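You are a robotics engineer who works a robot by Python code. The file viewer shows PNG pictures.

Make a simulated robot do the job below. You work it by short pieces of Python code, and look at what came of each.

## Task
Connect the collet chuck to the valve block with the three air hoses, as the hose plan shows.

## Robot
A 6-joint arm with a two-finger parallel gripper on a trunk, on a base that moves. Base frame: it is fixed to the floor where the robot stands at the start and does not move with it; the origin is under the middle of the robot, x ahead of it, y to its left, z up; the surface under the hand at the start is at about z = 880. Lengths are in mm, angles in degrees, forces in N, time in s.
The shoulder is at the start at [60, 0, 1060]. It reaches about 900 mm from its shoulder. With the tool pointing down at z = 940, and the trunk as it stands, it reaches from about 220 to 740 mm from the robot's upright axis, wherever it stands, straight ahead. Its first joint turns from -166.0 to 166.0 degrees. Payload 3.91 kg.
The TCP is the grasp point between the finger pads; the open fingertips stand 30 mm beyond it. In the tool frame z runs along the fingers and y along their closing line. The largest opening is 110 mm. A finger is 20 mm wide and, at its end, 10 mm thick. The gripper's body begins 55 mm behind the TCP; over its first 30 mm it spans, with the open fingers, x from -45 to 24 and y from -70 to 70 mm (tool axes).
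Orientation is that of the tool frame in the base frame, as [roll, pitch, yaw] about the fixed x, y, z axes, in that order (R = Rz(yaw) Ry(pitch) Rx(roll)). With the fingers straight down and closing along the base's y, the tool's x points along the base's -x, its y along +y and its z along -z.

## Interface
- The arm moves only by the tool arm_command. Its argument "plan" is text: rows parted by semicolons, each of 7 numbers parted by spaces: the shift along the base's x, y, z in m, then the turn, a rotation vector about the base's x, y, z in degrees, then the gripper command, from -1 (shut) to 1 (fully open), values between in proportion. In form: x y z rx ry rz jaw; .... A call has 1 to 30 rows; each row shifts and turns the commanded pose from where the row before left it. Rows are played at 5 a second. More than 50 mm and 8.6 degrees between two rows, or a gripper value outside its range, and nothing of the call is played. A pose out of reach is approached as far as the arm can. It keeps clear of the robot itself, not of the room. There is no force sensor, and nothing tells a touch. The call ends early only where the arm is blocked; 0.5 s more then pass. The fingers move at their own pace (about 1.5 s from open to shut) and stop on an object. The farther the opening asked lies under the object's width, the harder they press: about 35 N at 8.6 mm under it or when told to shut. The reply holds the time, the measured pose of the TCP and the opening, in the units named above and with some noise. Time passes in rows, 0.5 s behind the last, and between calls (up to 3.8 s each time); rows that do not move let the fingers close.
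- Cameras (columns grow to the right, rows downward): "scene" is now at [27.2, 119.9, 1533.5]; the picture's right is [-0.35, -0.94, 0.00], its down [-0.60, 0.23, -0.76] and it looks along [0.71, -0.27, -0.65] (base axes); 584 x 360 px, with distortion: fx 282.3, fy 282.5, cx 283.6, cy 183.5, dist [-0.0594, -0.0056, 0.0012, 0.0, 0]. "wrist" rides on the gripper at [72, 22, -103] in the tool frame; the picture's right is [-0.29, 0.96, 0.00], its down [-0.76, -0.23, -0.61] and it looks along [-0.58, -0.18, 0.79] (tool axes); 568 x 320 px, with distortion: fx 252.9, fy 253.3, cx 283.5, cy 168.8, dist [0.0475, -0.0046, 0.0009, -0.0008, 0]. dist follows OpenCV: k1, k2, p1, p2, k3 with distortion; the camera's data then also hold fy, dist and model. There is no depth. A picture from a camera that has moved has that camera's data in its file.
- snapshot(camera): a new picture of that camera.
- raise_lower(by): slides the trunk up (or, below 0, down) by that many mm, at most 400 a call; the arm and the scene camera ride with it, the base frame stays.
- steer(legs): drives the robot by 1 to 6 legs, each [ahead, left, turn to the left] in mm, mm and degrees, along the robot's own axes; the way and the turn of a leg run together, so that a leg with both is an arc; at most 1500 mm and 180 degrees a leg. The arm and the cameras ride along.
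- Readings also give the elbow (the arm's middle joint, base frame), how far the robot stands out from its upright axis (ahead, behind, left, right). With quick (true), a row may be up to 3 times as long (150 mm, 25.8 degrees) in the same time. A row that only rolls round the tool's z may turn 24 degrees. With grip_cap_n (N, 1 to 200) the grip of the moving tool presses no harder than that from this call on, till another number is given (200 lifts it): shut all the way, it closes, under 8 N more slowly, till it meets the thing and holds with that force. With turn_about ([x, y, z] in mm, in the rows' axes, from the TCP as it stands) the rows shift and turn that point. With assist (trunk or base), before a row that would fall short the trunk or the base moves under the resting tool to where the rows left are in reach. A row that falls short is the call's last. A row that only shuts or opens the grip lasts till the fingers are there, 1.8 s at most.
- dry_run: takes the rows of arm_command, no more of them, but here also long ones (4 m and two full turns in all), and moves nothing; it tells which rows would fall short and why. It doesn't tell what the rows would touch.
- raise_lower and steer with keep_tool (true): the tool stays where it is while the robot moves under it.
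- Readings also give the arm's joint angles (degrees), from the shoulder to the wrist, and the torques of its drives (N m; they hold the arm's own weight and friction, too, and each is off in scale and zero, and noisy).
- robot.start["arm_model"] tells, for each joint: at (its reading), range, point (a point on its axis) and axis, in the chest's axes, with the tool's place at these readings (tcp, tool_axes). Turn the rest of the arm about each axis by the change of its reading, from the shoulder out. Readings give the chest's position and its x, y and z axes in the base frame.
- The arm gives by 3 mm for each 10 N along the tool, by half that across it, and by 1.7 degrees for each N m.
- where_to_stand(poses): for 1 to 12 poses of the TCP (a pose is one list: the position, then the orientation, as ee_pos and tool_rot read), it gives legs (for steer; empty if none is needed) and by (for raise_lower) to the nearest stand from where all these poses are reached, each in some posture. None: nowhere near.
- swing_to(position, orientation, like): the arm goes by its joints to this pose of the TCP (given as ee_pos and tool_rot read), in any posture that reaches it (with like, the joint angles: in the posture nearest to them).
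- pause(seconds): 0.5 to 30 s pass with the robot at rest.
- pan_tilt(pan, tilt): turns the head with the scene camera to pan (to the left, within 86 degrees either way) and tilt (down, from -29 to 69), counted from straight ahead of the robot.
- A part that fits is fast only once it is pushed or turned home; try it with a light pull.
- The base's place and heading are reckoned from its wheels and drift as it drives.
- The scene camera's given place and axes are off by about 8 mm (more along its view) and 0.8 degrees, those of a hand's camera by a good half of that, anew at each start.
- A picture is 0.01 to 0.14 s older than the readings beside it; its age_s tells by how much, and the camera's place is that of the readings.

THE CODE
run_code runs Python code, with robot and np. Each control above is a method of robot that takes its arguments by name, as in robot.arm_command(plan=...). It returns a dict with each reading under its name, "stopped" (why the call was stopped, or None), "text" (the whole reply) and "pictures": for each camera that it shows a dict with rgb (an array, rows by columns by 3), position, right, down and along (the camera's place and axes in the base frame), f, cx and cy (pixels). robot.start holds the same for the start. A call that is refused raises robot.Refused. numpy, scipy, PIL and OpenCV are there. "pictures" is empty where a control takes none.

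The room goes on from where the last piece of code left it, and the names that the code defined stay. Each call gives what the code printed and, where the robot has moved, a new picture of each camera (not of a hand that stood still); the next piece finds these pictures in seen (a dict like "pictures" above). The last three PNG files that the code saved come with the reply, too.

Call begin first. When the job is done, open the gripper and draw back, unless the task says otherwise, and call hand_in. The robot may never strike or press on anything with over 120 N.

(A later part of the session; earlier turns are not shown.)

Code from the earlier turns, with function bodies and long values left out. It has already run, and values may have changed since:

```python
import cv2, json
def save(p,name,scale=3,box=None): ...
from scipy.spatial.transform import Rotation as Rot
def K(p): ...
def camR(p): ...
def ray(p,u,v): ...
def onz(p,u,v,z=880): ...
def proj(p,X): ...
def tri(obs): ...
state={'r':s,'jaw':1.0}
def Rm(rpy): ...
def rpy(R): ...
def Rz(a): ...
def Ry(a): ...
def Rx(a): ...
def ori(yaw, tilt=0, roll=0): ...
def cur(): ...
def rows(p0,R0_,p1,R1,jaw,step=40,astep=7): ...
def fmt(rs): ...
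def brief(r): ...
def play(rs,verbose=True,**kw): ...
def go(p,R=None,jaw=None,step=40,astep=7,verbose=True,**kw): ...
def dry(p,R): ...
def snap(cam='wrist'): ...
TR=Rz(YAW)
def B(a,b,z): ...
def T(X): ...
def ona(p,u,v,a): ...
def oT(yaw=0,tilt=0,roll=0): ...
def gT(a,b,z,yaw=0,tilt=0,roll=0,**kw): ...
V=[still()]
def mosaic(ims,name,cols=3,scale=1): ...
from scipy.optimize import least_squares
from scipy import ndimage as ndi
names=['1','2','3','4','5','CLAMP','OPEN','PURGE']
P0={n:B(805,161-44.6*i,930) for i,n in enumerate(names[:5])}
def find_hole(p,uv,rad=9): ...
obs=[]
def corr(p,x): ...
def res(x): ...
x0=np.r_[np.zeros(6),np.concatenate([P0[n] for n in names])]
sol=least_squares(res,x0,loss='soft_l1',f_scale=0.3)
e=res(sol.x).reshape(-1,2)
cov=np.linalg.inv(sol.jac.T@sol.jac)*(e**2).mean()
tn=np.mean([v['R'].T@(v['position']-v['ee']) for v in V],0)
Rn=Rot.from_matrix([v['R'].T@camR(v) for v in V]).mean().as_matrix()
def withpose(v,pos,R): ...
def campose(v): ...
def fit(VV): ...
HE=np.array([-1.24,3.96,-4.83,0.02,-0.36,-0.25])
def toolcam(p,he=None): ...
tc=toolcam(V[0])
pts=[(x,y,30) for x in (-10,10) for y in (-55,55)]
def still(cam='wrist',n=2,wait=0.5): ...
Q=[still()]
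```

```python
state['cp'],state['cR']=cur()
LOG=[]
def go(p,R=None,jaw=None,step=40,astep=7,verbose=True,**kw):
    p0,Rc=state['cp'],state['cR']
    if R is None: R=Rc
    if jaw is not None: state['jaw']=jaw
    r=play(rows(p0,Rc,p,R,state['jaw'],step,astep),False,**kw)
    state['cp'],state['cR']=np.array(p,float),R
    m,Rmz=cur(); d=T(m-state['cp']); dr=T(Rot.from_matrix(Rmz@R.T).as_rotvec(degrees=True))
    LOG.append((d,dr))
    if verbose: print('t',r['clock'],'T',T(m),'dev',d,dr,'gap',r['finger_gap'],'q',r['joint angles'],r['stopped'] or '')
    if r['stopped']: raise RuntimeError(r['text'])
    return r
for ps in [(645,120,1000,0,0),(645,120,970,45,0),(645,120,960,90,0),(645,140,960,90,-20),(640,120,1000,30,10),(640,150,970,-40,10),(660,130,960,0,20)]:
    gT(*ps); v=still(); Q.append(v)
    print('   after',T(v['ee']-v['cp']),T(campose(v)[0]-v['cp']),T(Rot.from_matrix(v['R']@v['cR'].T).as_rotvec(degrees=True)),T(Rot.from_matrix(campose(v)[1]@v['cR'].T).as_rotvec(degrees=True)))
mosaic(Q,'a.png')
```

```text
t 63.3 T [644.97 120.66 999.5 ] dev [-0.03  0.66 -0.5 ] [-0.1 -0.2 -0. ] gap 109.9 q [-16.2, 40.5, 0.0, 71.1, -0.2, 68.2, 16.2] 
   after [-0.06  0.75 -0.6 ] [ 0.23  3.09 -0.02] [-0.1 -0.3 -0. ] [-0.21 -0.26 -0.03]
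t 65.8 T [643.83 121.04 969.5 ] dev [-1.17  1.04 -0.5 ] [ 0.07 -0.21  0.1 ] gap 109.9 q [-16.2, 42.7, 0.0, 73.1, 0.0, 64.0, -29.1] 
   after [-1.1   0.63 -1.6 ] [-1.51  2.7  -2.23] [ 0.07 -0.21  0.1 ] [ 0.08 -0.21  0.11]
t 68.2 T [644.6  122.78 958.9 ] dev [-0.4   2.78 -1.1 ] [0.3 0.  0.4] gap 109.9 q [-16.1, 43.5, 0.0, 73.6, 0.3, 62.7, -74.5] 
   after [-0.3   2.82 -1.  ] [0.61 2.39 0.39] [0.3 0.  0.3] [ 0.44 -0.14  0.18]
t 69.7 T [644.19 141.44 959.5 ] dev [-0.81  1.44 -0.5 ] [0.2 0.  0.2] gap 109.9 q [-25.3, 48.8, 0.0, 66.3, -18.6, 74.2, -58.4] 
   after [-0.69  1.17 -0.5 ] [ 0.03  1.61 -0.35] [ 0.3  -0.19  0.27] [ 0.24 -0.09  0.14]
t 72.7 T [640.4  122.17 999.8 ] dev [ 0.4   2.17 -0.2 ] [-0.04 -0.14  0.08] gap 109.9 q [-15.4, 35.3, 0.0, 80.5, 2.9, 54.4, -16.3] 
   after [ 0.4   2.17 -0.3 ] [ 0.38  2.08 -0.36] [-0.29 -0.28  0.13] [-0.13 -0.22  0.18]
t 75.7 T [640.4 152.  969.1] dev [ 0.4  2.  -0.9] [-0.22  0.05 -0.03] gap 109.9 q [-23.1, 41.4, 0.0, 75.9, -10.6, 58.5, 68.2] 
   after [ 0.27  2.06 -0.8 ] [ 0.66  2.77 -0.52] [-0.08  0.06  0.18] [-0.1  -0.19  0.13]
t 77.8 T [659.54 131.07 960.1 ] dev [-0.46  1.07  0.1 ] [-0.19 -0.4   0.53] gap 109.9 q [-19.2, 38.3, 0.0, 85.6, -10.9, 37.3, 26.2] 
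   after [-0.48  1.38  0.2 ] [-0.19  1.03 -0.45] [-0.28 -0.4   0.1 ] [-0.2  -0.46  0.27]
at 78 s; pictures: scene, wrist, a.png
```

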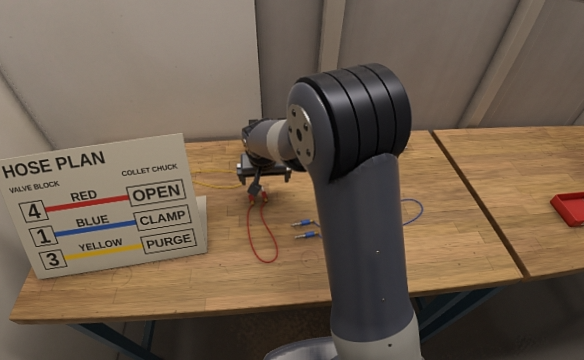

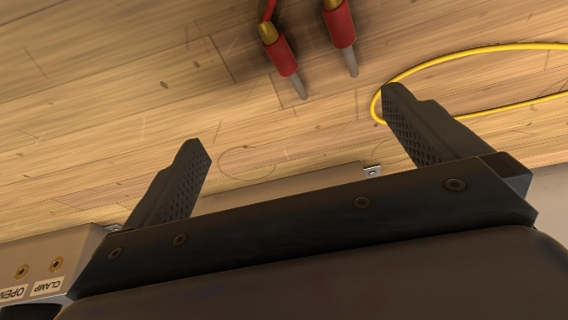

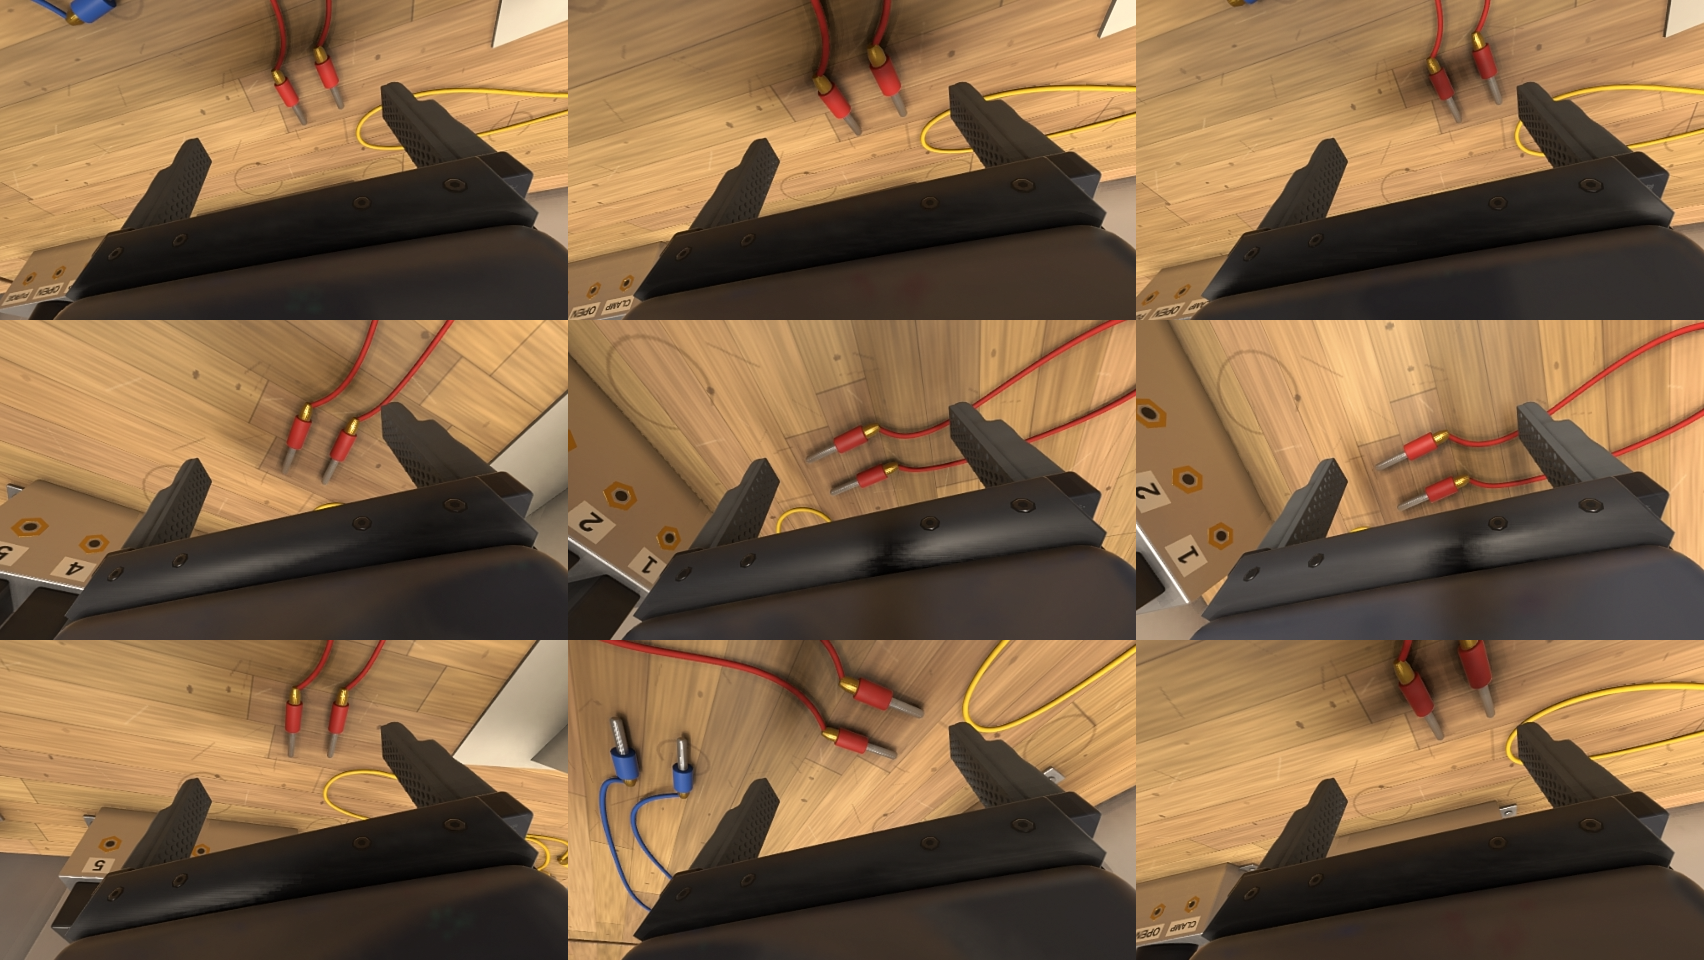

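```python
# gripper mask for open fingers
def gripmask():
    m=np.ones((320,568),np.uint8)
    poly=np.array([(55,320),(60,292),(100,228),(118,222),(150,168),(185,132),(204,132),(218,160),(200,208),(378,176),(376,80),(400,76),(440,94),(500,147),(538,168),(542,222),(568,238),(568,320)])
    cv2.fillPoly(m,[poly.astype(np.int32)],0); return m
GM=gripmask()
def avgpose(v):
    cp,cR=campose(v); return (v['ee']+cp)/2,Rot.from_matrix([v['R'],cR]).mean().as_matrix()
def cal(v,he=None):
    p,R=avgpose(v); return corr(withpose(v,p,R),HE if he is None else he)
def ortho(c,a0,a1,b0,b1,z=880,res=0.5,mask=True):
    aa,bb=np.meshgrid(np.arange(a1,a0,-res),np.arange(b1,b0,-res),indexing='ij')
    X=np.stack([aa,bb,np.full_like(aa,z)],-1).reshape(-1,3)@TR.T
    cc=(X-c['position'])@camR(c); x=cc[:,0]/cc[:,2]; y=cc[:,1]/cc[:,2]; r2=x*x+y*y; k=c['dist']
    f=1+k[0]*r2+k[1]*r2*r2
    u=c['f']*(x*f+2*k[2]*x*y+k[3]*(r2+2*x*x))+c['cx']; v=c['fy']*(y*f+k[2]*(r2+2*y*y)+2*k[3]*x*y)+c['cy']
    bad=(cc[:,2]<10)|(r2>3); u[bad]=-10
    u=u.reshape(aa.shape).astype(np.float32); v=v.reshape(aa.shape).astype(np.float32)
    im=cv2.remap(c['rgb'],u,v,cv2.INTER_CUBIC)
    m=cv2.remap(GM if (mask and c['rgb'].shape[0]==320) else np.ones(c['rgb'].shape[:2],np.uint8),u,v,cv2.INTER_NEAREST)
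    return im*m[:,:,None],m
ALL=V+Q
A0,A1,B0,B1=540,800,-120,260
O=[ortho(cal(v),A0,A1,B0,B1) for v in ALL]
mosaic([o[0] for o in [O[0],O[4],O[15],O[17],O[19],O[22]]],'a.png',3,0.8)
```

```text
at 78 s; pictures: a.png
```

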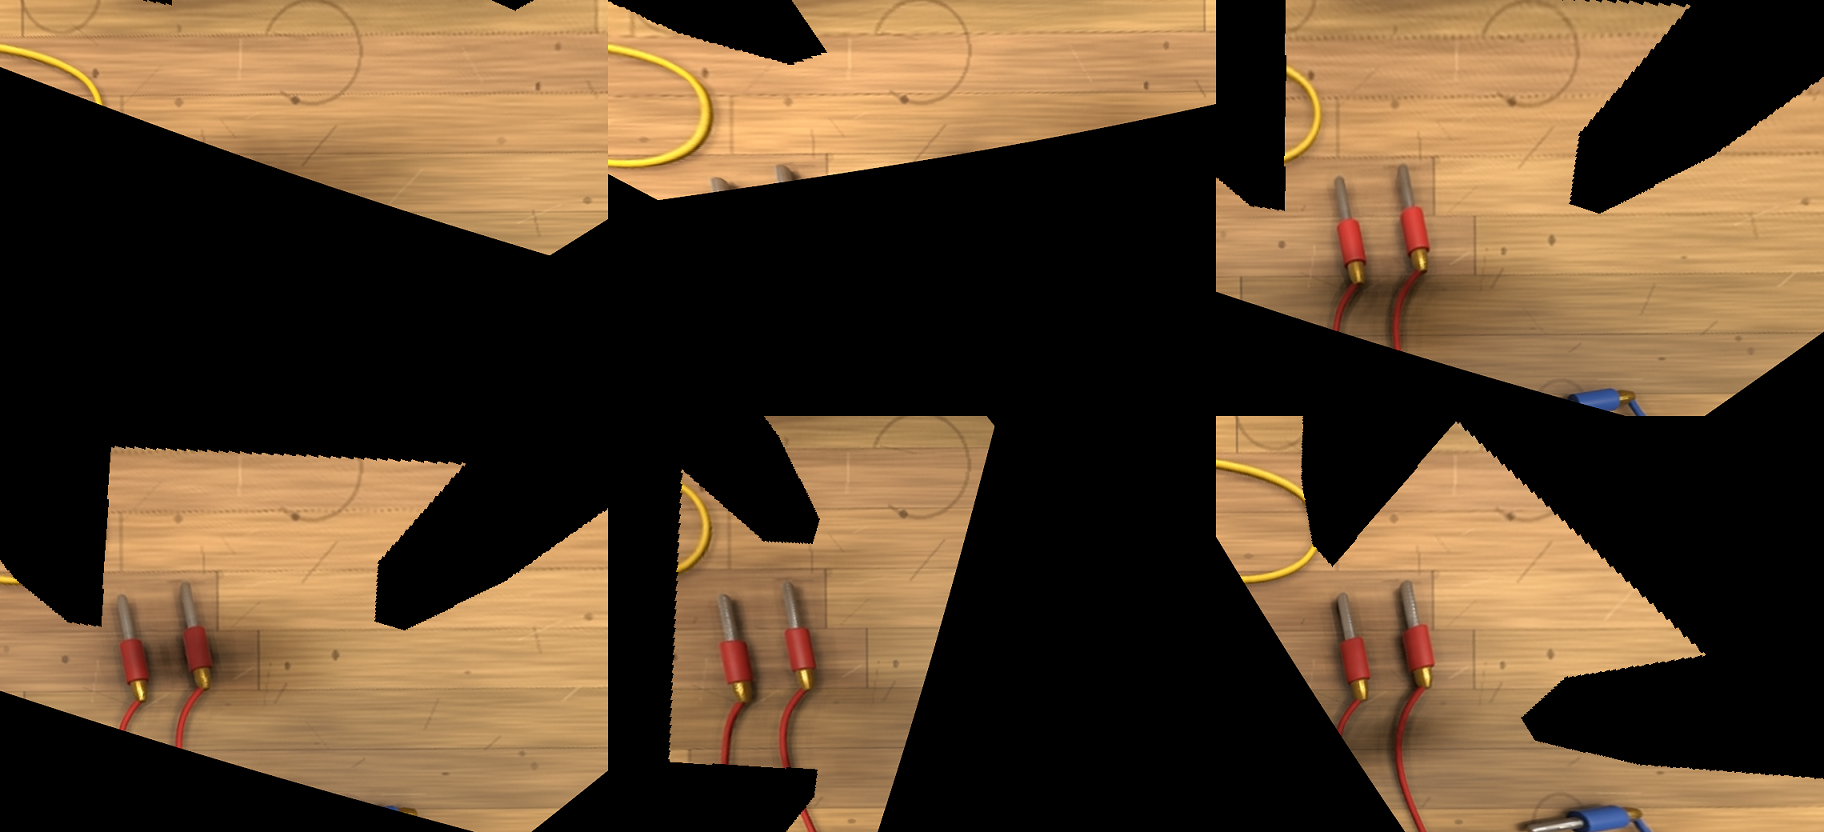

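```python
A0,A1,B0,B1=500,800,-400,260
O=[ortho(cal(v),A0,A1,B0,B1) for v in ALL]
def spots(im,m):
    g=np.log(im[:,:,:2].astype(float).mean(2)+5); s=3.2
    gxx=ndi.gaussian_filter(g,s,order=(0,2)); gyy=ndi.gaussian_filter(g,s,order=(2,0)); gxy=ndi.gaussian_filter(g,s,order=(1,1))
    lam=((gxx+gyy)/2-np.sqrt(((gxx-gyy)/2)**2+gxy**2))*s*s
    det=np.where(lam>0,np.sqrt(np.maximum(gxx*gyy-gxy**2,0))*s*s,0)
    hsv=cv2.cvtColor(im,cv2.COLOR_RGB2HSV)
    wood=(hsv[:,:,0]>=11)&(hsv[:,:,0]<=21)&(hsv[:,:,1]>70)&(hsv[:,:,1]<175)&(m>0)
    ok=ndi.binary_erosion(wood,iterations=12)
    pk=(det==ndi.maximum_filter(det,15))&(lam>0.012)&ok
    out=[]
    for i,j in zip(*np.nonzero(pk)):
        di=0.5*(det[i-1,j]-det[i+1,j])/(det[i-1,j]-2*det[i,j]+det[i+1,j]); dj=0.5*(det[i,j-1]-det[i,j+1])/(det[i,j-1]-2*det[i,j]+det[i,j+1])
        out.append((A1-(i+di)*0.5,B1-(j+dj)*0.5))
    return out
SP=[spots(*o) for o in O]
allp=np.array([(i,a,b) for i,sp in enumerate(SP) for a,b in sp])
from scipy.cluster.hierarchy import fcluster,linkage
cl=fcluster(linkage(allp[:,1:],'average'),4,'distance')
tobs=[];TP=[]
for c in np.unique(cl):
    mem=allp[cl==c]
    if len(mem)>=3 and len(set(mem[:,0]))==len(mem):
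        for i,a,b in mem: tobs.append((int(i),len(TP),proj(cal(ALL[int(i)]),B(a,b,880))))
        TP.append(mem[:,1:].mean(0))
TP=np.array(TP); print(len(TP),len(tobs))
# refreshed port obs
Pp={n:B(*x) for n,x in zip(names,[(808,158,929.3),(808,113,929.3),(808,68,929.3),(808,23,929.3),(808,-22,929.3),(809,-210.5,929.3),(809,-262,929.3),(809,-313.5,929.3)])}
pobs=[]
for i,v in enumerate(ALL):
    for k,n in enumerate(names):
        uv=proj(cal(v),Pp[n])
        if not(0<uv[0]<567 and 0<uv[1]<319) or not GM[int(uv[1]),int(uv[0])]: continue
        h=find_hole(v,uv,5)
        if h is not None: pobs.append((i,k,h[0]))
print(len(pobs))
N=len(ALL); AP=[avgpose(v) for v in ALL]
def unpack(x):
    he=x[:6]; h=x[6]; vb=x[7:12]; ch=x[12:17]; d=x[17:17+6*N].reshape(N,6); tp=x[17+6*N:].reshape(-1,2)
    ports=[(vb[0]-np.sin(np.radians(vb[3]))*vb[4]*(2-k),vb[1]+np.cos(np.radians(vb[3]))*vb[4]*(2-k),vb[2]) for k in range(5)]+[(ch[0]-np.sin(np.radians(ch[3]))*ch[4]*(1-k),ch[1]+np.cos(np.radians(ch[3]))*ch[4]*(1-k),ch[2]) for k in range(3)]
    return he,h,np.array(ports),d,tp
byv=[([o for o in tobs if o[0]==i],[o for o in pobs if o[0]==i]) for i in range(N)]
def res(x):
    he,h,ports,d,tp=unpack(x); out=[]
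    for i in range(N):
        c=corr(withpose(ALL[i],AP[i][0]+d[i,:3],Rot.from_rotvec(d[i,3:],degrees=True).as_matrix()@AP[i][1]),he)
        X=[(*tp[o[1]],h) for o in byv[i][0]]+[ports[o[1]] for o in byv[i][1]]
        if not X: continue
        uv=np.array([o[2] for o in byv[i][0]+byv[i][1]])
        out.append(((np.atleast_2d(proj(c,np.array(X)@TR.T))-uv)/0.2).ravel())
    return np.concatenate(out+[(d/[.5,.5,.5,.1,.1,.1]).ravel()])
x0=np.r_[HE,880,808,68,929.3,0,45,809,-262,929.3,0,51.5,np.zeros(6*N),TP.ravel()]
sol=least_squares(res,x0,loss='soft_l1',f_scale=2,max_nfev=15,x_scale='jac')
he,h,ports,d,tp=unpack(sol.x); e=res(sol.x)
sd=np.sqrt(np.diag(np.linalg.pinv(sol.jac.T@sol.jac)))
print('med px',np.median(abs(e[:-6*N]))*0.2,'he',he,sd[:6],'h',h,sd[6]); print(sol.x[7:17],sd[7:17]); print(ports); print(d.std(0))
print(toolcam(V[0],he)['position'],proj(toolcam(V[0],he),pts)*3+1)
```

```text
86 689
81
med px 0.06150666038186614 he [-1.55  4.46 -4.89  0.01 -0.25 -0.14] [0.29 0.44 0.41 0.04 0.04 0.04] h 880.1172714410153 0.5558031633427922
[ 808.07   67.88  930.13    0.32   44.98  810.07 -261.84  930.1     0.3    51.89] [0.28 0.27 0.56 0.07 0.04 0.39 0.35 0.56 0.11 0.09]
[[ 807.57  157.85  930.13]
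 [ 807.82  112.86  930.13]
 [ 808.07   67.88  930.13]
 [ 808.32   22.9   930.13]
 [ 808.57  -22.08  930.13]
 [ 809.8  -209.95  930.1 ]
 [ 810.07 -261.84  930.1 ]
 [ 810.35 -313.72  930.1 ]]
[0.41 0.35 0.44 0.05 0.03 0.05]
[  71.49   20.34 -109.21] [[ 639.72  483.95]
 [1141.8   354.14]
 [ 596.06  409.39]
 [1134.73  257.61]]
at 78 s; pictures: none, as the robot has not moved
```

```python
HE=he.copy(); PORT={n:ports[k].copy() for k,n in enumerate(names)}; PYAW=0.3
CAM=[corr(withpose(ALL[i],AP[i][0]+d[i,:3],Rot.from_rotvec(d[i,3:],degrees=True).as_matrix()@AP[i][1]),HE) for i in range(N)]
QC=CAM[15:]
def colscore(im,col):
    f=im.astype(float)+3; r,g,b=f[...,0],f[...,1],f[...,2]
    if col=='red': return (0.52-g/r)/0.1     # >0 inside
    if col=='blue': return (b/r-1.0)/0.4
    if col=='yellow': return np.minimum((0.36-b/g)/0.12,(g/r-0.6)/0.1)
def axis(yaw,pitch): return np.array([np.cos(np.radians(yaw))*np.cos(np.radians(pitch)),np.sin(np.radians(yaw))*np.cos(np.radians(pitch)),np.sin(np.radians(pitch))])
def circ(c,ax,r,n=32):
    u=np.cross(ax,[0.01,0.02,1]); u/=np.linalg.norm(u); w=np.cross(ax,u); t=np.linspace(0,2*np.pi,n,endpoint=False)
    return c+r*(np.outer(np.cos(t),u)+np.outer(np.sin(t),w))
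def hull(c,C,ax,s0,s1,r0,r1=None):
    X=np.vstack([circ(C+ax*s0,ax,r0),circ(C+ax*s1,ax,r0 if r1 is None else r1)])
    return cv2.convexHull(proj(c,X).astype(np.float32))[:,0,:]
def overlay(c,C,ax,geo,sc=8,half=(45,45),extra=[]):
    uv=proj(c,C+ax*6); u0=int(np.clip(uv[0]-half[0],0,c['rgb'].shape[1]-2*half[0])); v0=int(np.clip(uv[1]-half[1],0,c['rgb'].shape[0]-2*half[1]))
    im=cv2.resize(c['rgb'][v0:v0+2*half[1],u0:u0+2*half[0]],None,fx=sc,fy=sc,interpolation=cv2.INTER_CUBIC)
    f=lambda h:((h-[u0,v0]+0.5)*sc-0.5).round().astype(np.int32)
    for g in geo: cv2.polylines(im,[f(hull(c,C,ax,*g))],True,(0,255,0),1)
    for X in extra: cv2.polylines(im,[f(proj(c,X))],True,(0,255,255),1)
    return im
def sdist(h,P):
    # signed distance (positive inside) of points to convex polygon
    e=np.roll(h,-1,0)-h; L=np.linalg.norm(e,axis=1); k=L>1e-6; e=e[k]/L[k,None]; hh=h[k]
    n=np.stack([-e[:,1],e[:,0]],1); 
    if ((h.mean(0)-hh[0])@n[0])<0: n=-n
    return ((P[:,None,:]-hh[None])*n[None]).sum(-1).min(1)
def edgepts(c,C,ax,col,L,r,band=3.5):
    sc=colscore(c['rgb'],col); h=hull(c,C,ax,-L/2,L/2,r)
    u0,v0=np.maximum(h.min(0)-10,0).astype(int); u1,v1=(h.max(0)+10).astype(int)
    sub=cv2.resize(c['rgb'][v0:v1,u0:u1],None,fx=4,fy=4,interpolation=cv2.INTER_CUBIC)
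    m=(colscore(sub,col)>0).astype(np.uint8)
    cs,_=cv2.findContours(m,cv2.RETR_EXTERNAL,cv2.CHAIN_APPROX_NONE)
    P=np.vstack([x[:,0,:] for x in cs]).astype(float); P=(P+0.5)/4-0.5+[u0,v0]
    P=P[abs(sdist(h,P))<band]
    # drop those near the tail
    P=P[sdist(hull(c,C,ax,-L/2-15,-L/2,5.5),P)<-1.0]
    return P[::3]
x=np.array([645,140,887.5,10,0,26,7.5])
for it in range(3):
    E=[edgepts(c,B(*x[:3]),TR@axis(x[3],x[4]),'red',x[5],x[6],[8,4,2][it]) for c in QC[:8]]
    f=lambda x:np.concatenate([sdist(hull(c,B(*x[:3]),TR@axis(x[3],x[4]),-x[5]/2,x[5]/2,x[6]),P) for c,P in zip(QC,E)])
    so=least_squares(f,x,loss='soft_l1',f_scale=0.4,diff_step=None,jac=lambda x:np.stack([(f(x+0.05*e)-f(x-0.05*e))/0.1 for e in np.eye(len(x))],1)); x=so.x; print(x,np.median(abs(so.fun)))
geo=[(-x[5]/2,x[5]/2,x[6]),(x[5]/2,x[5]/2+28,3.5)]
mosaic([overlay(c,B(*x[:3]),TR@axis(x[3],x[4]),geo,5) for c in QC[:8]],'a.png',4)
```

```text
[652.71 136.79 886.67  10.71   0.31  22.15   6.83] 0.17660675410570548
[652.35 136.71 886.6   10.79   0.31  22.95   6.83] 0.15346325859491117
[652.34 136.71 886.6   10.79   0.32  22.98   6.83] 0.1533042991613911
at 78 s; pictures: a.png
```

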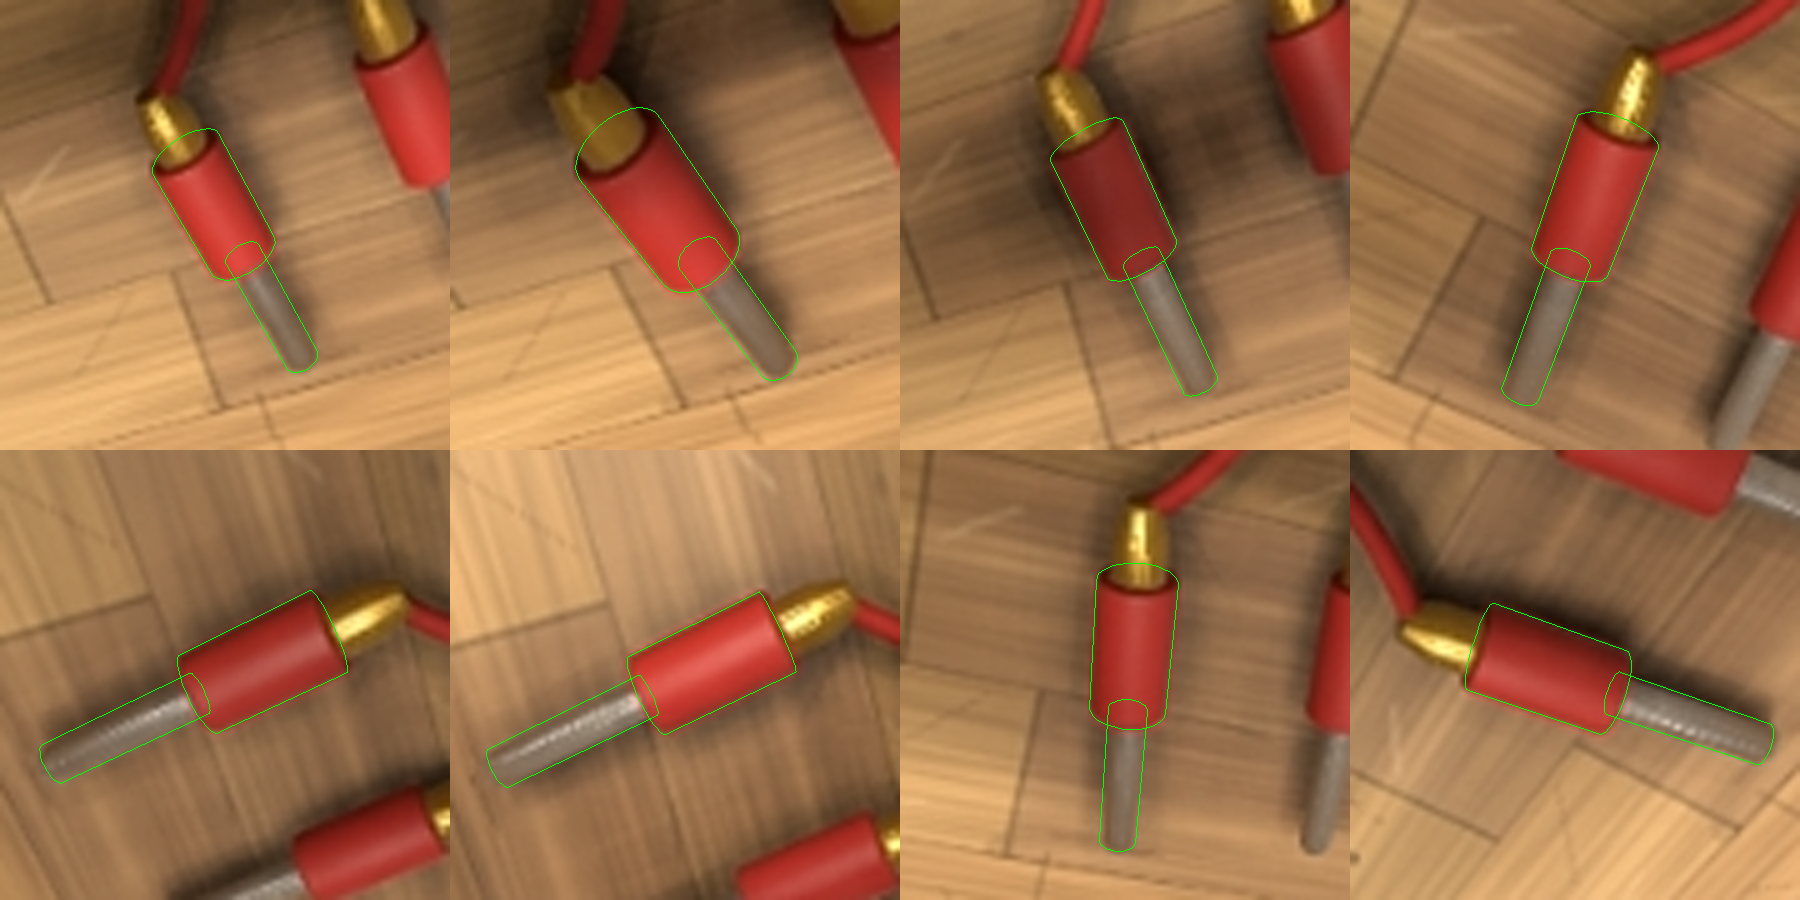

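```python
RED_R=x.copy()
save(CAM[8],'a.png',3); save(CAM[3],'b.png',3)
```

```text
at 78 s; pictures: a.png, b.png
```

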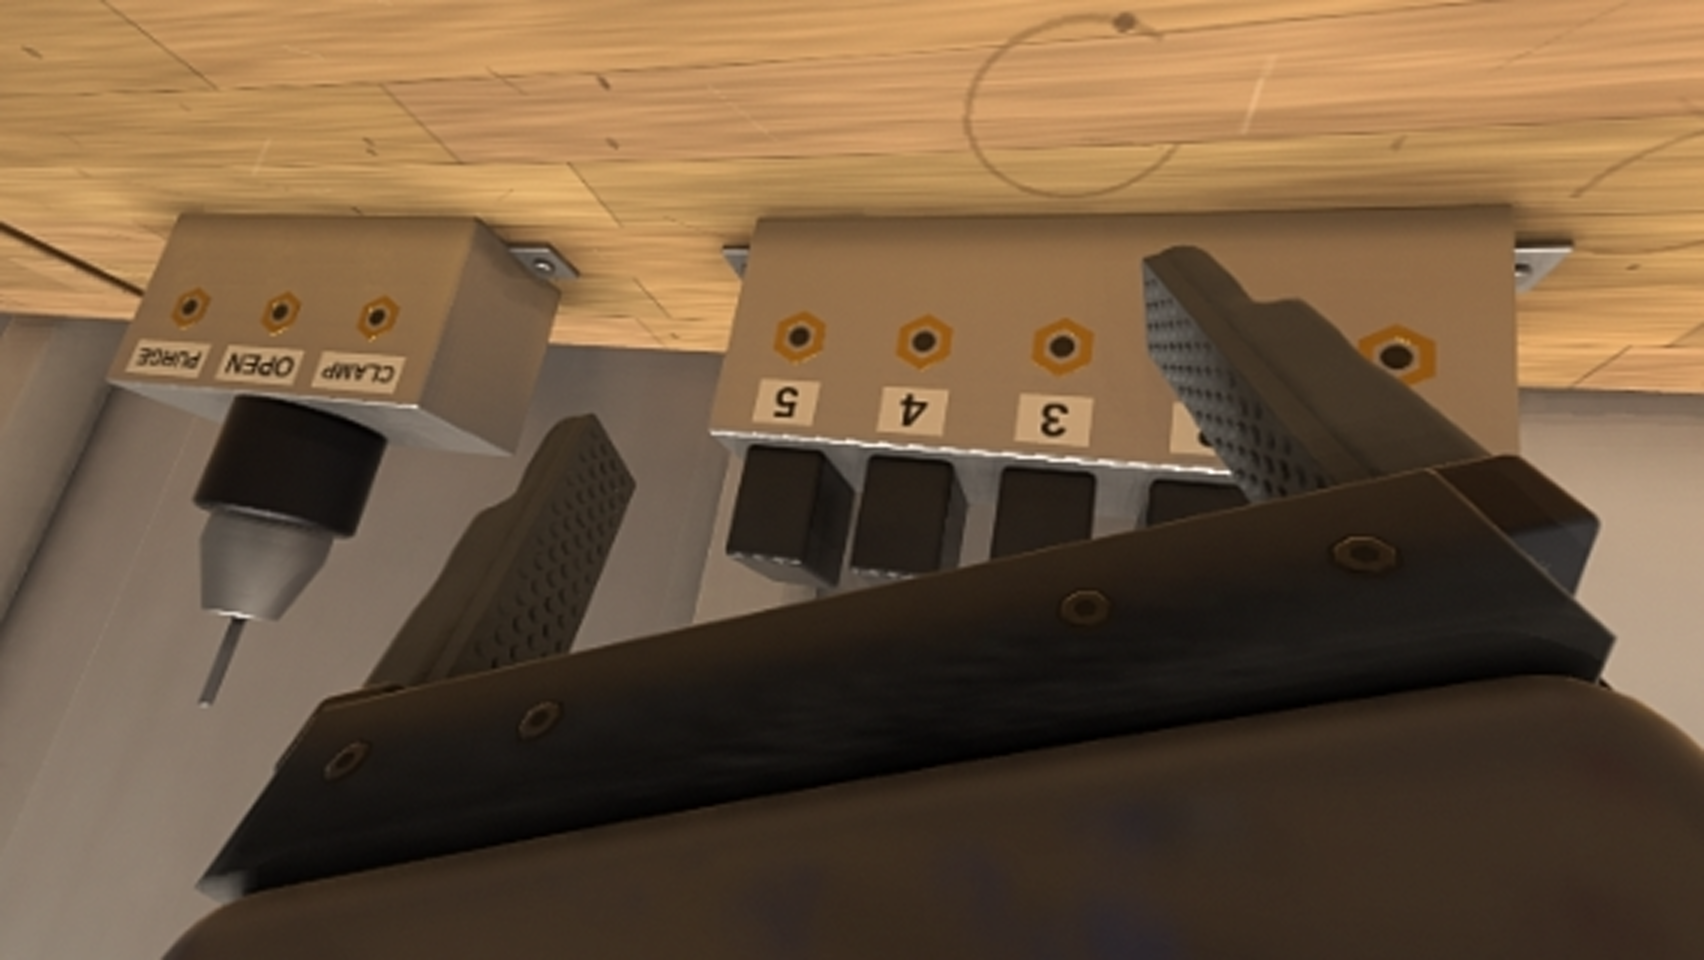

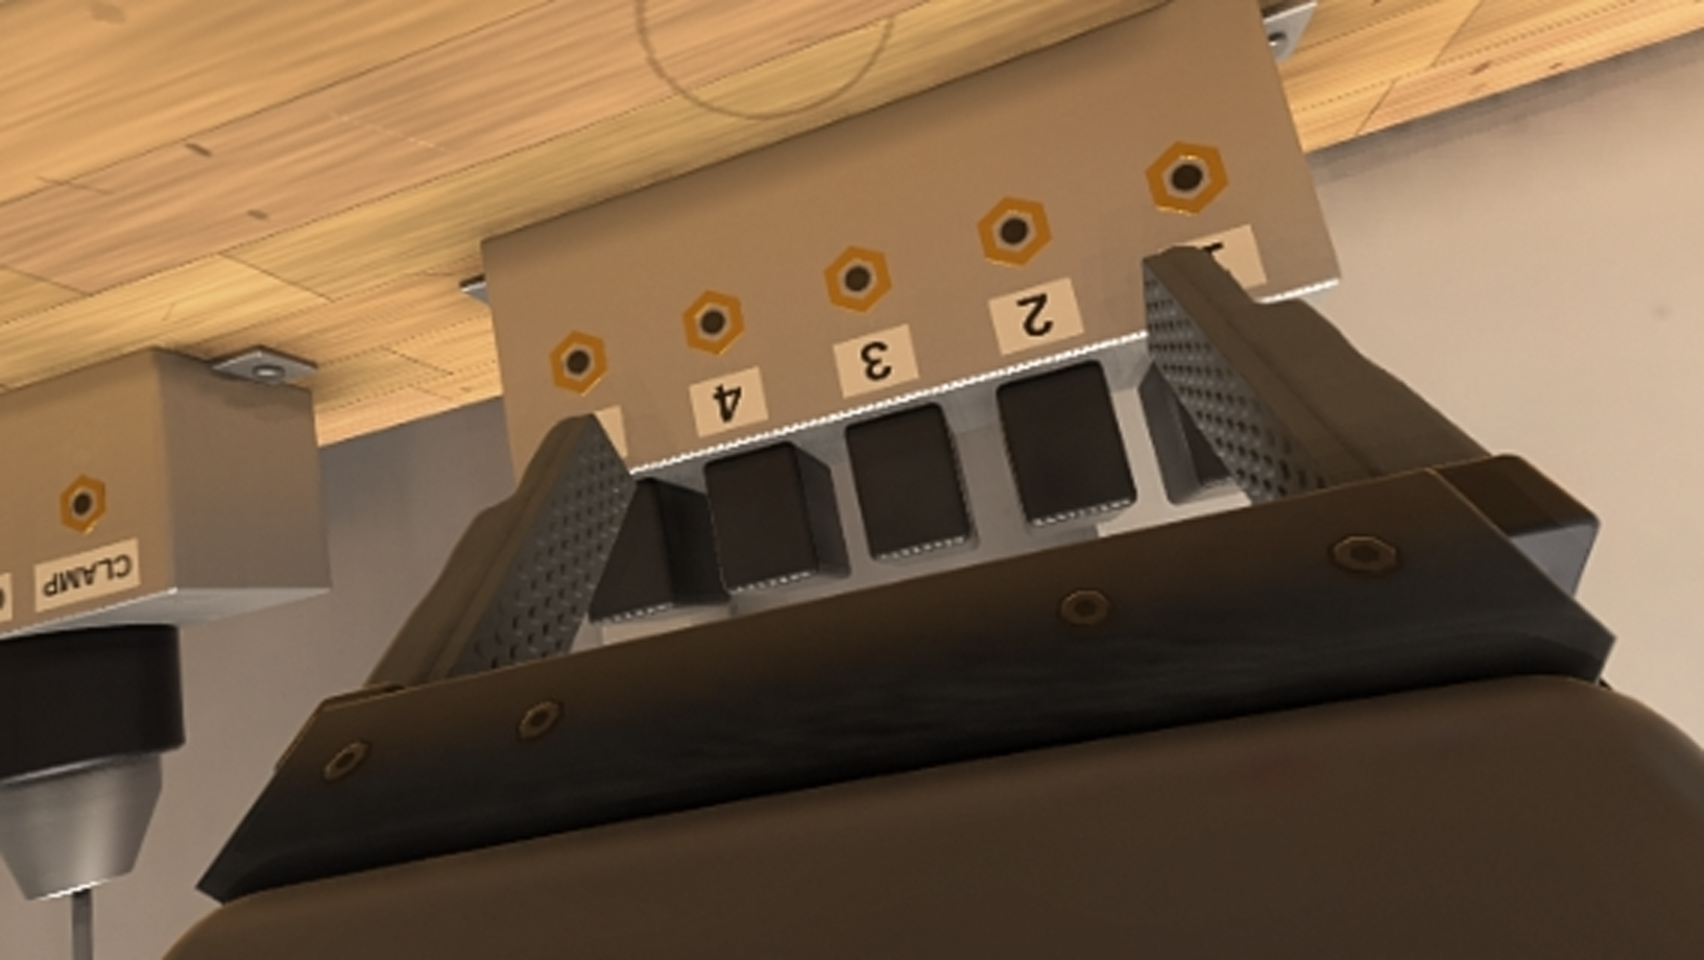

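```python
def px(u,v,sc=3): return ((u+0.5)/sc-0.5,(v+0.5)/sc-0.5)
print('block top',ona(CAM[8],*px(710,432),808.8),ona(CAM[3],*px(1338,283),807.5),'chuck top',ona(CAM[8],*px(418,406),810))
print('bottom',T(onz(CAM[8],*px(760,219),880.1)),T(onz(CAM[3],*px(481,241),880.1)))
print('sol base',T(onz(CAM[3],*px(895,413),965)))
print('sol top',[T(tri([(CAM[3],*px(735,592)),(CAM[8],*px(850,569))])[0])])
print('chuck back',T(onz(CAM[8],*px(513,455),965)),'cyl front',T(onz(CAM[8],*px(275,398),965)))
for uv in [(205,706),(238,612),(270,520)]:
    o,dd=ray(CAM[8],*px(*uv)); o=T(o); dd=T(dd); print(o+dd*(-261.7-o[1])/dd[1])
print('hole dia',ona(CAM[3],*px(1170,178),807.6)-ona(CAM[3],*px(1202,176),807.6),ona(CAM[3],*px(1163,178),807.6)-ona(CAM[3],*px(1210,176),807.6))
```

```text
block top [808.8  -47.89 968.34] [807.5  183.64 968.2 ] chuck top [ 810.   -175.29  967.48]
bottom [811.97 -49.15 880.1 ] [811.22 -49.73 880.1 ]
sol base [831.04  67.82 965.  ]
sol top [array([ 826.93,    6.82, 1007.74])]
chuck back [ 875.05 -183.09  965.  ] cyl front [ 822.62 -264.33  965.  ]
[ 840.6  -261.7  1095.73]
[ 838.98 -261.7  1056.75]
[ 837.45 -261.7  1016.3 ]
hole dia [ 0.   -7.4  -2.09] [  0.   -10.8   -3.32]
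at 78 s; pictures: none, as the robot has not moved
```

```python
off=np.mean([l[0] for l in LOG],0); offr=np.mean([l[1] for l in LOG],0); print(off,offr)
state['cp']=state['cp']+TR@off; state['cR']=Rot.from_rotvec(TR@offr,degrees=True).as_matrix()@state['cR']; LOG.clear()
PL,PR=23.0,6.8
GEO=[(-PL/2,PL/2,PR),(PL/2,PL/2+28,3.5)]
def jw(mm): return mm/55-1
def numjac(f,h=0.05): return lambda x:np.stack([(f(x+h*e)-f(x-h*e))/(2*h) for e in np.eye(len(x))],1)
def fit_table(cs,a,b,yaw,col,z=886.6,bands=(8,4,2)):
    x=np.array([a,b,yaw],float)
    for bd in bands:
        E=[edgepts(c,B(x[0],x[1],z),TR@axis(x[2],0),col,PL,PR,bd) for c in cs]
        f=lambda x:np.concatenate([sdist(hull(c,B(x[0],x[1],z),TR@axis(x[2],0),-PL/2,PL/2,PR),P) for c,P in zip(cs,E)])
        so=least_squares(f,x,loss='soft_l1',f_scale=0.4,jac=numjac(f)); x=so.x
    print('plug',x,'res',np.median(abs(so.fun)),len(so.fun)); return x
def grasp_pose(x,tilt=20,clear=0.3,back=1.5):
    th=np.radians(tilt); z0=30-(6.5-clear-10*np.sin(th))/np.cos(th)
    R=oT(x[2],tilt); G=B(x[0],x[1],886.6)-TR@axis(x[2],0)*back
    return G-R[:,2]*z0,R
p,R=grasp_pose([652.3,136.7,10.8])
go(p+[0,0,50],R,jaw=jw(32))
go(p+[0,0,15],R,step=15)
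v=still(); c=cal(v)
x=fit_table([c],652.3,136.7,10.8,'red')
save(overlay(c,B(x[0],x[1],886.6),TR@axis(x[2],0),GEO,6,(110,70)),'a.png',1)
```

```text
[-0.29  1.59 -0.51] [ 0.   -0.13  0.18]
t 79.4 T [640.97 135.26 962.  ] dev [-0.77  0.58 -0.01] [-0.33 -0.27  0.16] gap 37.8 q [-18.9, 35.7, 0.0, 89.4, -5.3, 34.9, 11.6] 
t 80.6 T [641.49 135.82 926.4 ] dev [-0.25  1.13 -0.61] [-0.33 -0.27  0.16] gap 32.1 q [-19.0, 39.7, 0.0, 90.6, -6.2, 29.8, 12.8] 
plug [652.14 137.02  10.16] res 0.16709081456065178 112
at 81 s; pictures: scene, wrist, a.png
```

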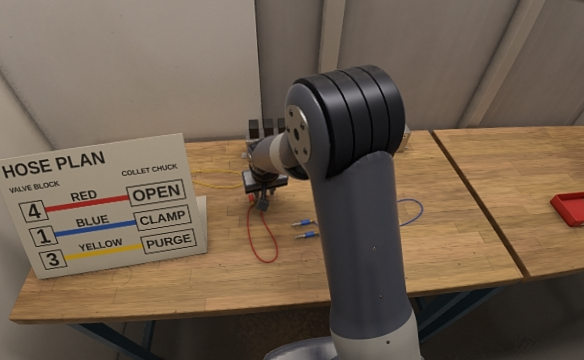

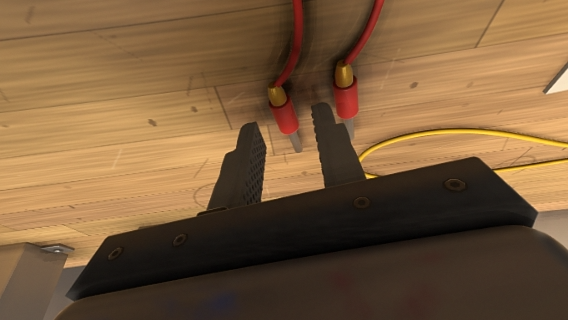

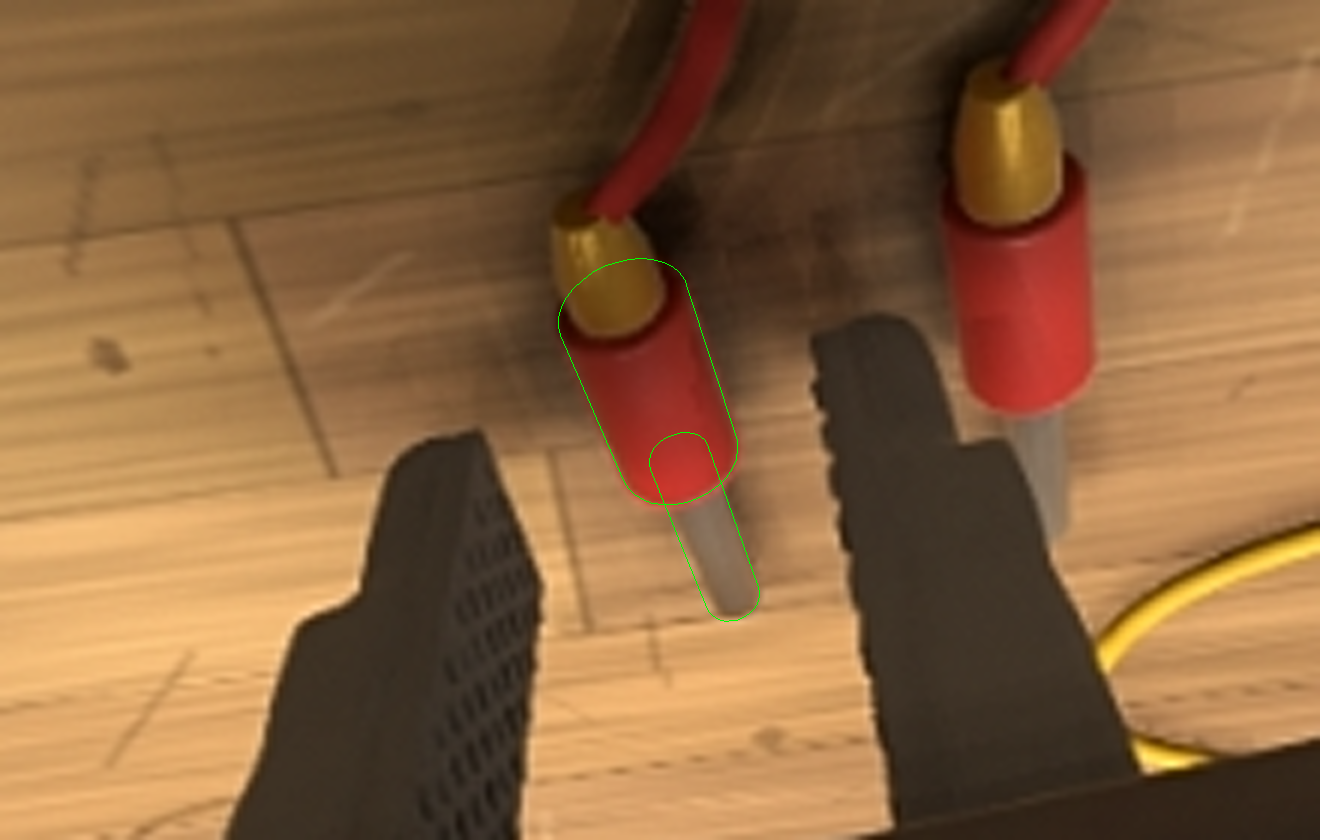

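```python
p,R=grasp_pose([652.3,136.5,10.7])
go(p+[0,0,0.5],R,step=4)
v0=still(); c0=cal(v0); print(T(avgpose(v0)[0]-p))
x=fit_table([c0],652.3,136.7,10.8,'red')
def grip(mm=None,cap=None):
    state['jaw']=-1.0 if mm is None else jw(mm)
    kw={} if cap is None else dict(grip_cap_n=cap)
    r=play([[0,0,0,0,0,0,state['jaw']]]*2,False,**kw); print('gap',r['finger_gap'],'dev',T(cur()[0]-state['cp']),r['stopped'] or ''); return r
grip(18); grip()
v1=still(); c1=cal(v1)
mosaic([overlay(c,B(x[0],x[1],886.6),TR@axis(x[2],0),GEO,6,(70,70)) for c in (c0,c1)],'a.png',2)
```

```text
t 82.1 T [642.25 136.58 910.9 ] dev [ 0.52  2.08 -1.61] [-0.33 -0.27  0.26] gap 32.1 q [-18.9, 41.3, 0.0, 91.0, -6.6, 27.9, 13.1] 
[0.64 1.7  0.58]
plug [652.89 138.02  10.69] res 0.14207949349292903 111
gap 18.2 dev [ 0.77  2.51 -1.41] 
gap 12.5 dev [ 0.4   2.35 -2.01]
at 85 s; pictures: scene, wrist, a.png
```

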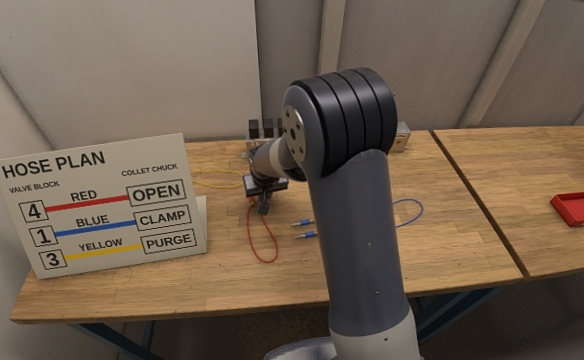

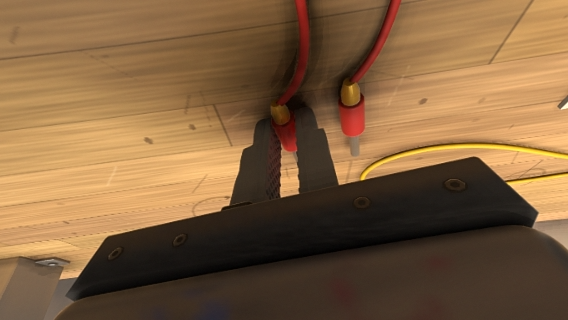

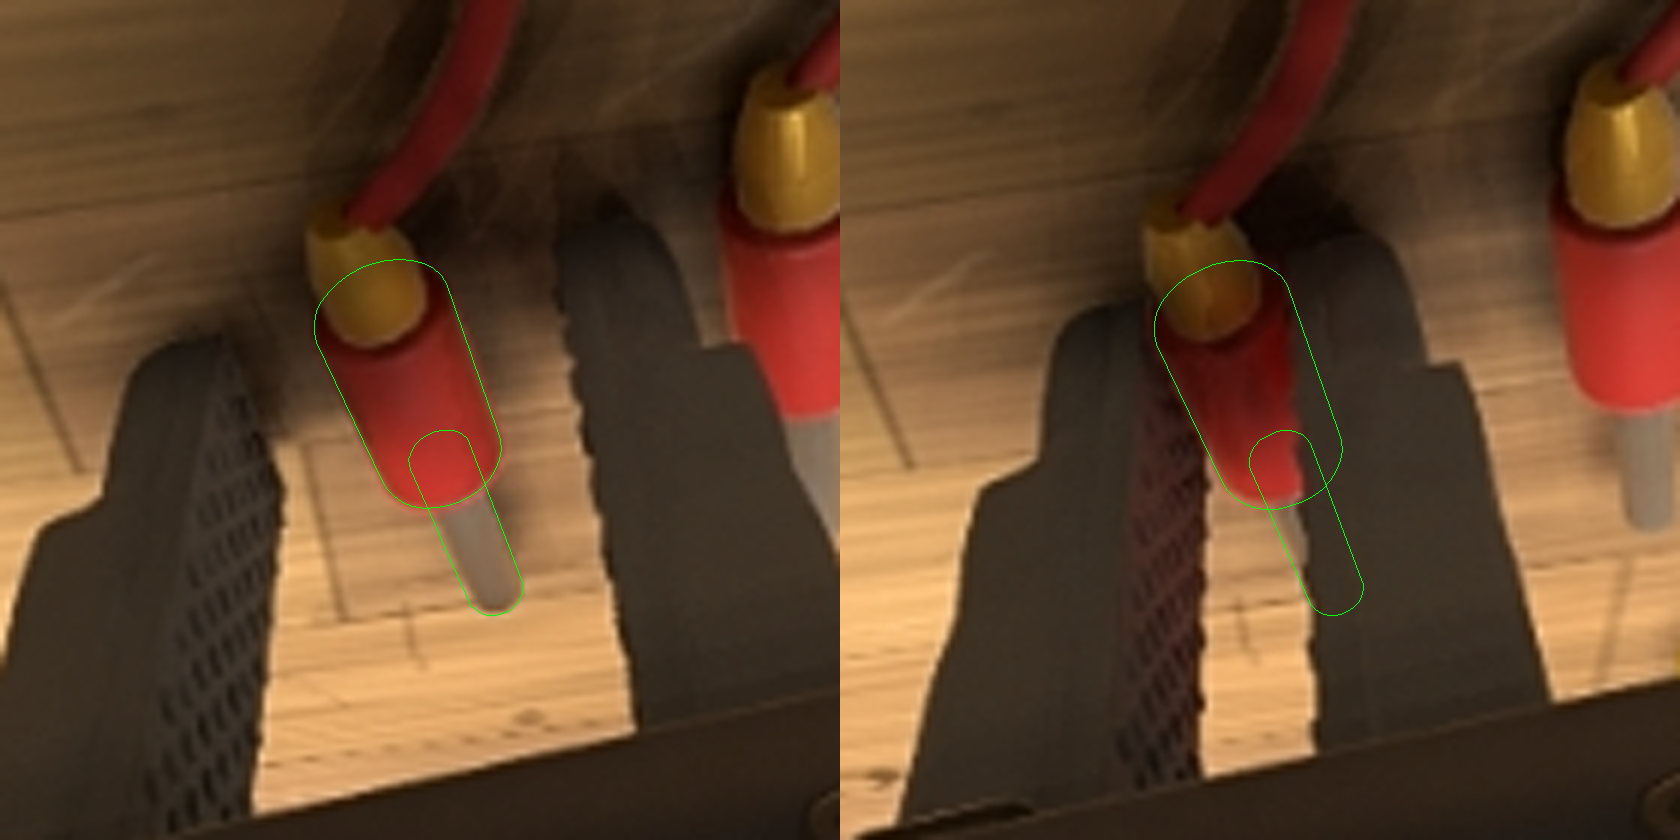

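```python
TPm=tp.copy(); TH=h
GMopen=GM.copy()
GM=np.ones((320,568),np.uint8); cv2.fillPoly(GM,[np.array([(55,320),(60,292),(104,228),(480,150),(505,148),(538,168),(542,222),(568,238),(568,320)],np.int32)],0)
def localize(v,use_ports=names,verbose=True,table=True):
    global A0,A1,B0,B1
    p,R=avgpose(v); c=cal(v); X=[];U=[];nt=0
    if table:
        A0,A1,B0,B1=500,800,-400,260
        sp=np.array(spots(*ortho(c,A0,A1,B0,B1)))
        for s_ in sp:
            dd=np.linalg.norm(TPm-s_,axis=1); k=dd.argmin()
            if dd[k]<4: X.append(B(*TPm[k],TH)); U.append(proj(c,B(*s_,880))); nt+=1
    used=[]
    for n in use_ports:
        P=B(*PORT[n])
        if (P-c['position'])@c['along']<20: continue
        uv=proj(c,P)
        if not(0<uv[0]<567 and 0<uv[1]<319) or not GM[int(uv[1]),int(uv[0])]: continue
        hh=find_hole(v,uv,6)
        if hh is not None: X.append(P); U.append(hh[0]); used.append(n)
    X=np.array(X);U=np.array(U)
    mk=lambda d:corr(withpose(v,p+d[:3],Rot.from_rotvec(d[3:],degrees=True).as_matrix()@R),HE)
    if len(X)==0: print('no features'); return c,p,R
    f=lambda d:np.r_[((np.atleast_2d(proj(mk(d),X))-U)/0.2).ravel(),d/[1,1,1,.12,.12,.12]]
    so=least_squares(f,np.zeros(6),loss='soft_l1',f_scale=1.5,jac=numjac(f,0.01)); d=so.x
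    pp=p+d[:3]; RR=Rot.from_rotvec(d[3:],degrees=True).as_matrix()@R
    if verbose: print('loc: table',nt,'ports',used,'medpx %.2f'%(np.median(abs(so.fun[:-6]))*.2),'vs reading',T(d[:3]),T(d[3:]),'vs cmd',T(pp-v['cp']),T(Rot.from_matrix(RR@v['cR'].T).as_rotvec(degrees=True)))
    return mk(d),pp,RR
c0,p0,R0m=localize(v0); c1,p1,R1m=localize(v1)
x=fit_table([c0],652.3,136.7,10.8,'red')
for pp,RR in ((p0,R0m),(p1,R1m)): print(RR.T@(B(x[0],x[1],886.6)-pp),RR.T@TR@axis(x[2],0))
Ct=R1m.T@(B(x[0],x[1],886.6)-p1); At=R1m.T@TR@axis(x[2],0)
go(state['cp']+[0,0,20],step=8)
v2=still()
mosaic([overlay(toolcam(v),Ct,At,GEO,10,(40,40)) for v in (v1,v2)],'a.png',2)
```

```text
loc: table 25 ports [] medpx 0.09 vs reading [-0.32 -1.28  0.  ] [-0.03  0.02  0.02] vs cmd [0.32 0.42 0.08] [-0.33 -0.28  0.2 ]
loc: table 24 ports [] medpx 0.11 vs reading [-0.33 -0.57  0.87] [0.02 0.   0.14] vs cmd [ 0.03  0.61 -0.64] [-0.12 -0.26  0.22]
plug [652.55 136.73  10.71] res 0.1412962736467307 111
[-1.01 -0.04 28.07] [-0.94 -0.    0.35]
[-1.49 -0.39 27.48] [-0.94 -0.    0.35]
t 85.8 T [642.79 135.83 932.7 ] dev [1.06 1.33 0.19] [-0.15 -0.23  0.13] gap 12.5 q [-18.9, 39.0, 0.0, 90.5, -5.6, 30.6, 12.2]
at 86 s; pictures: scene, wrist, a.png
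```

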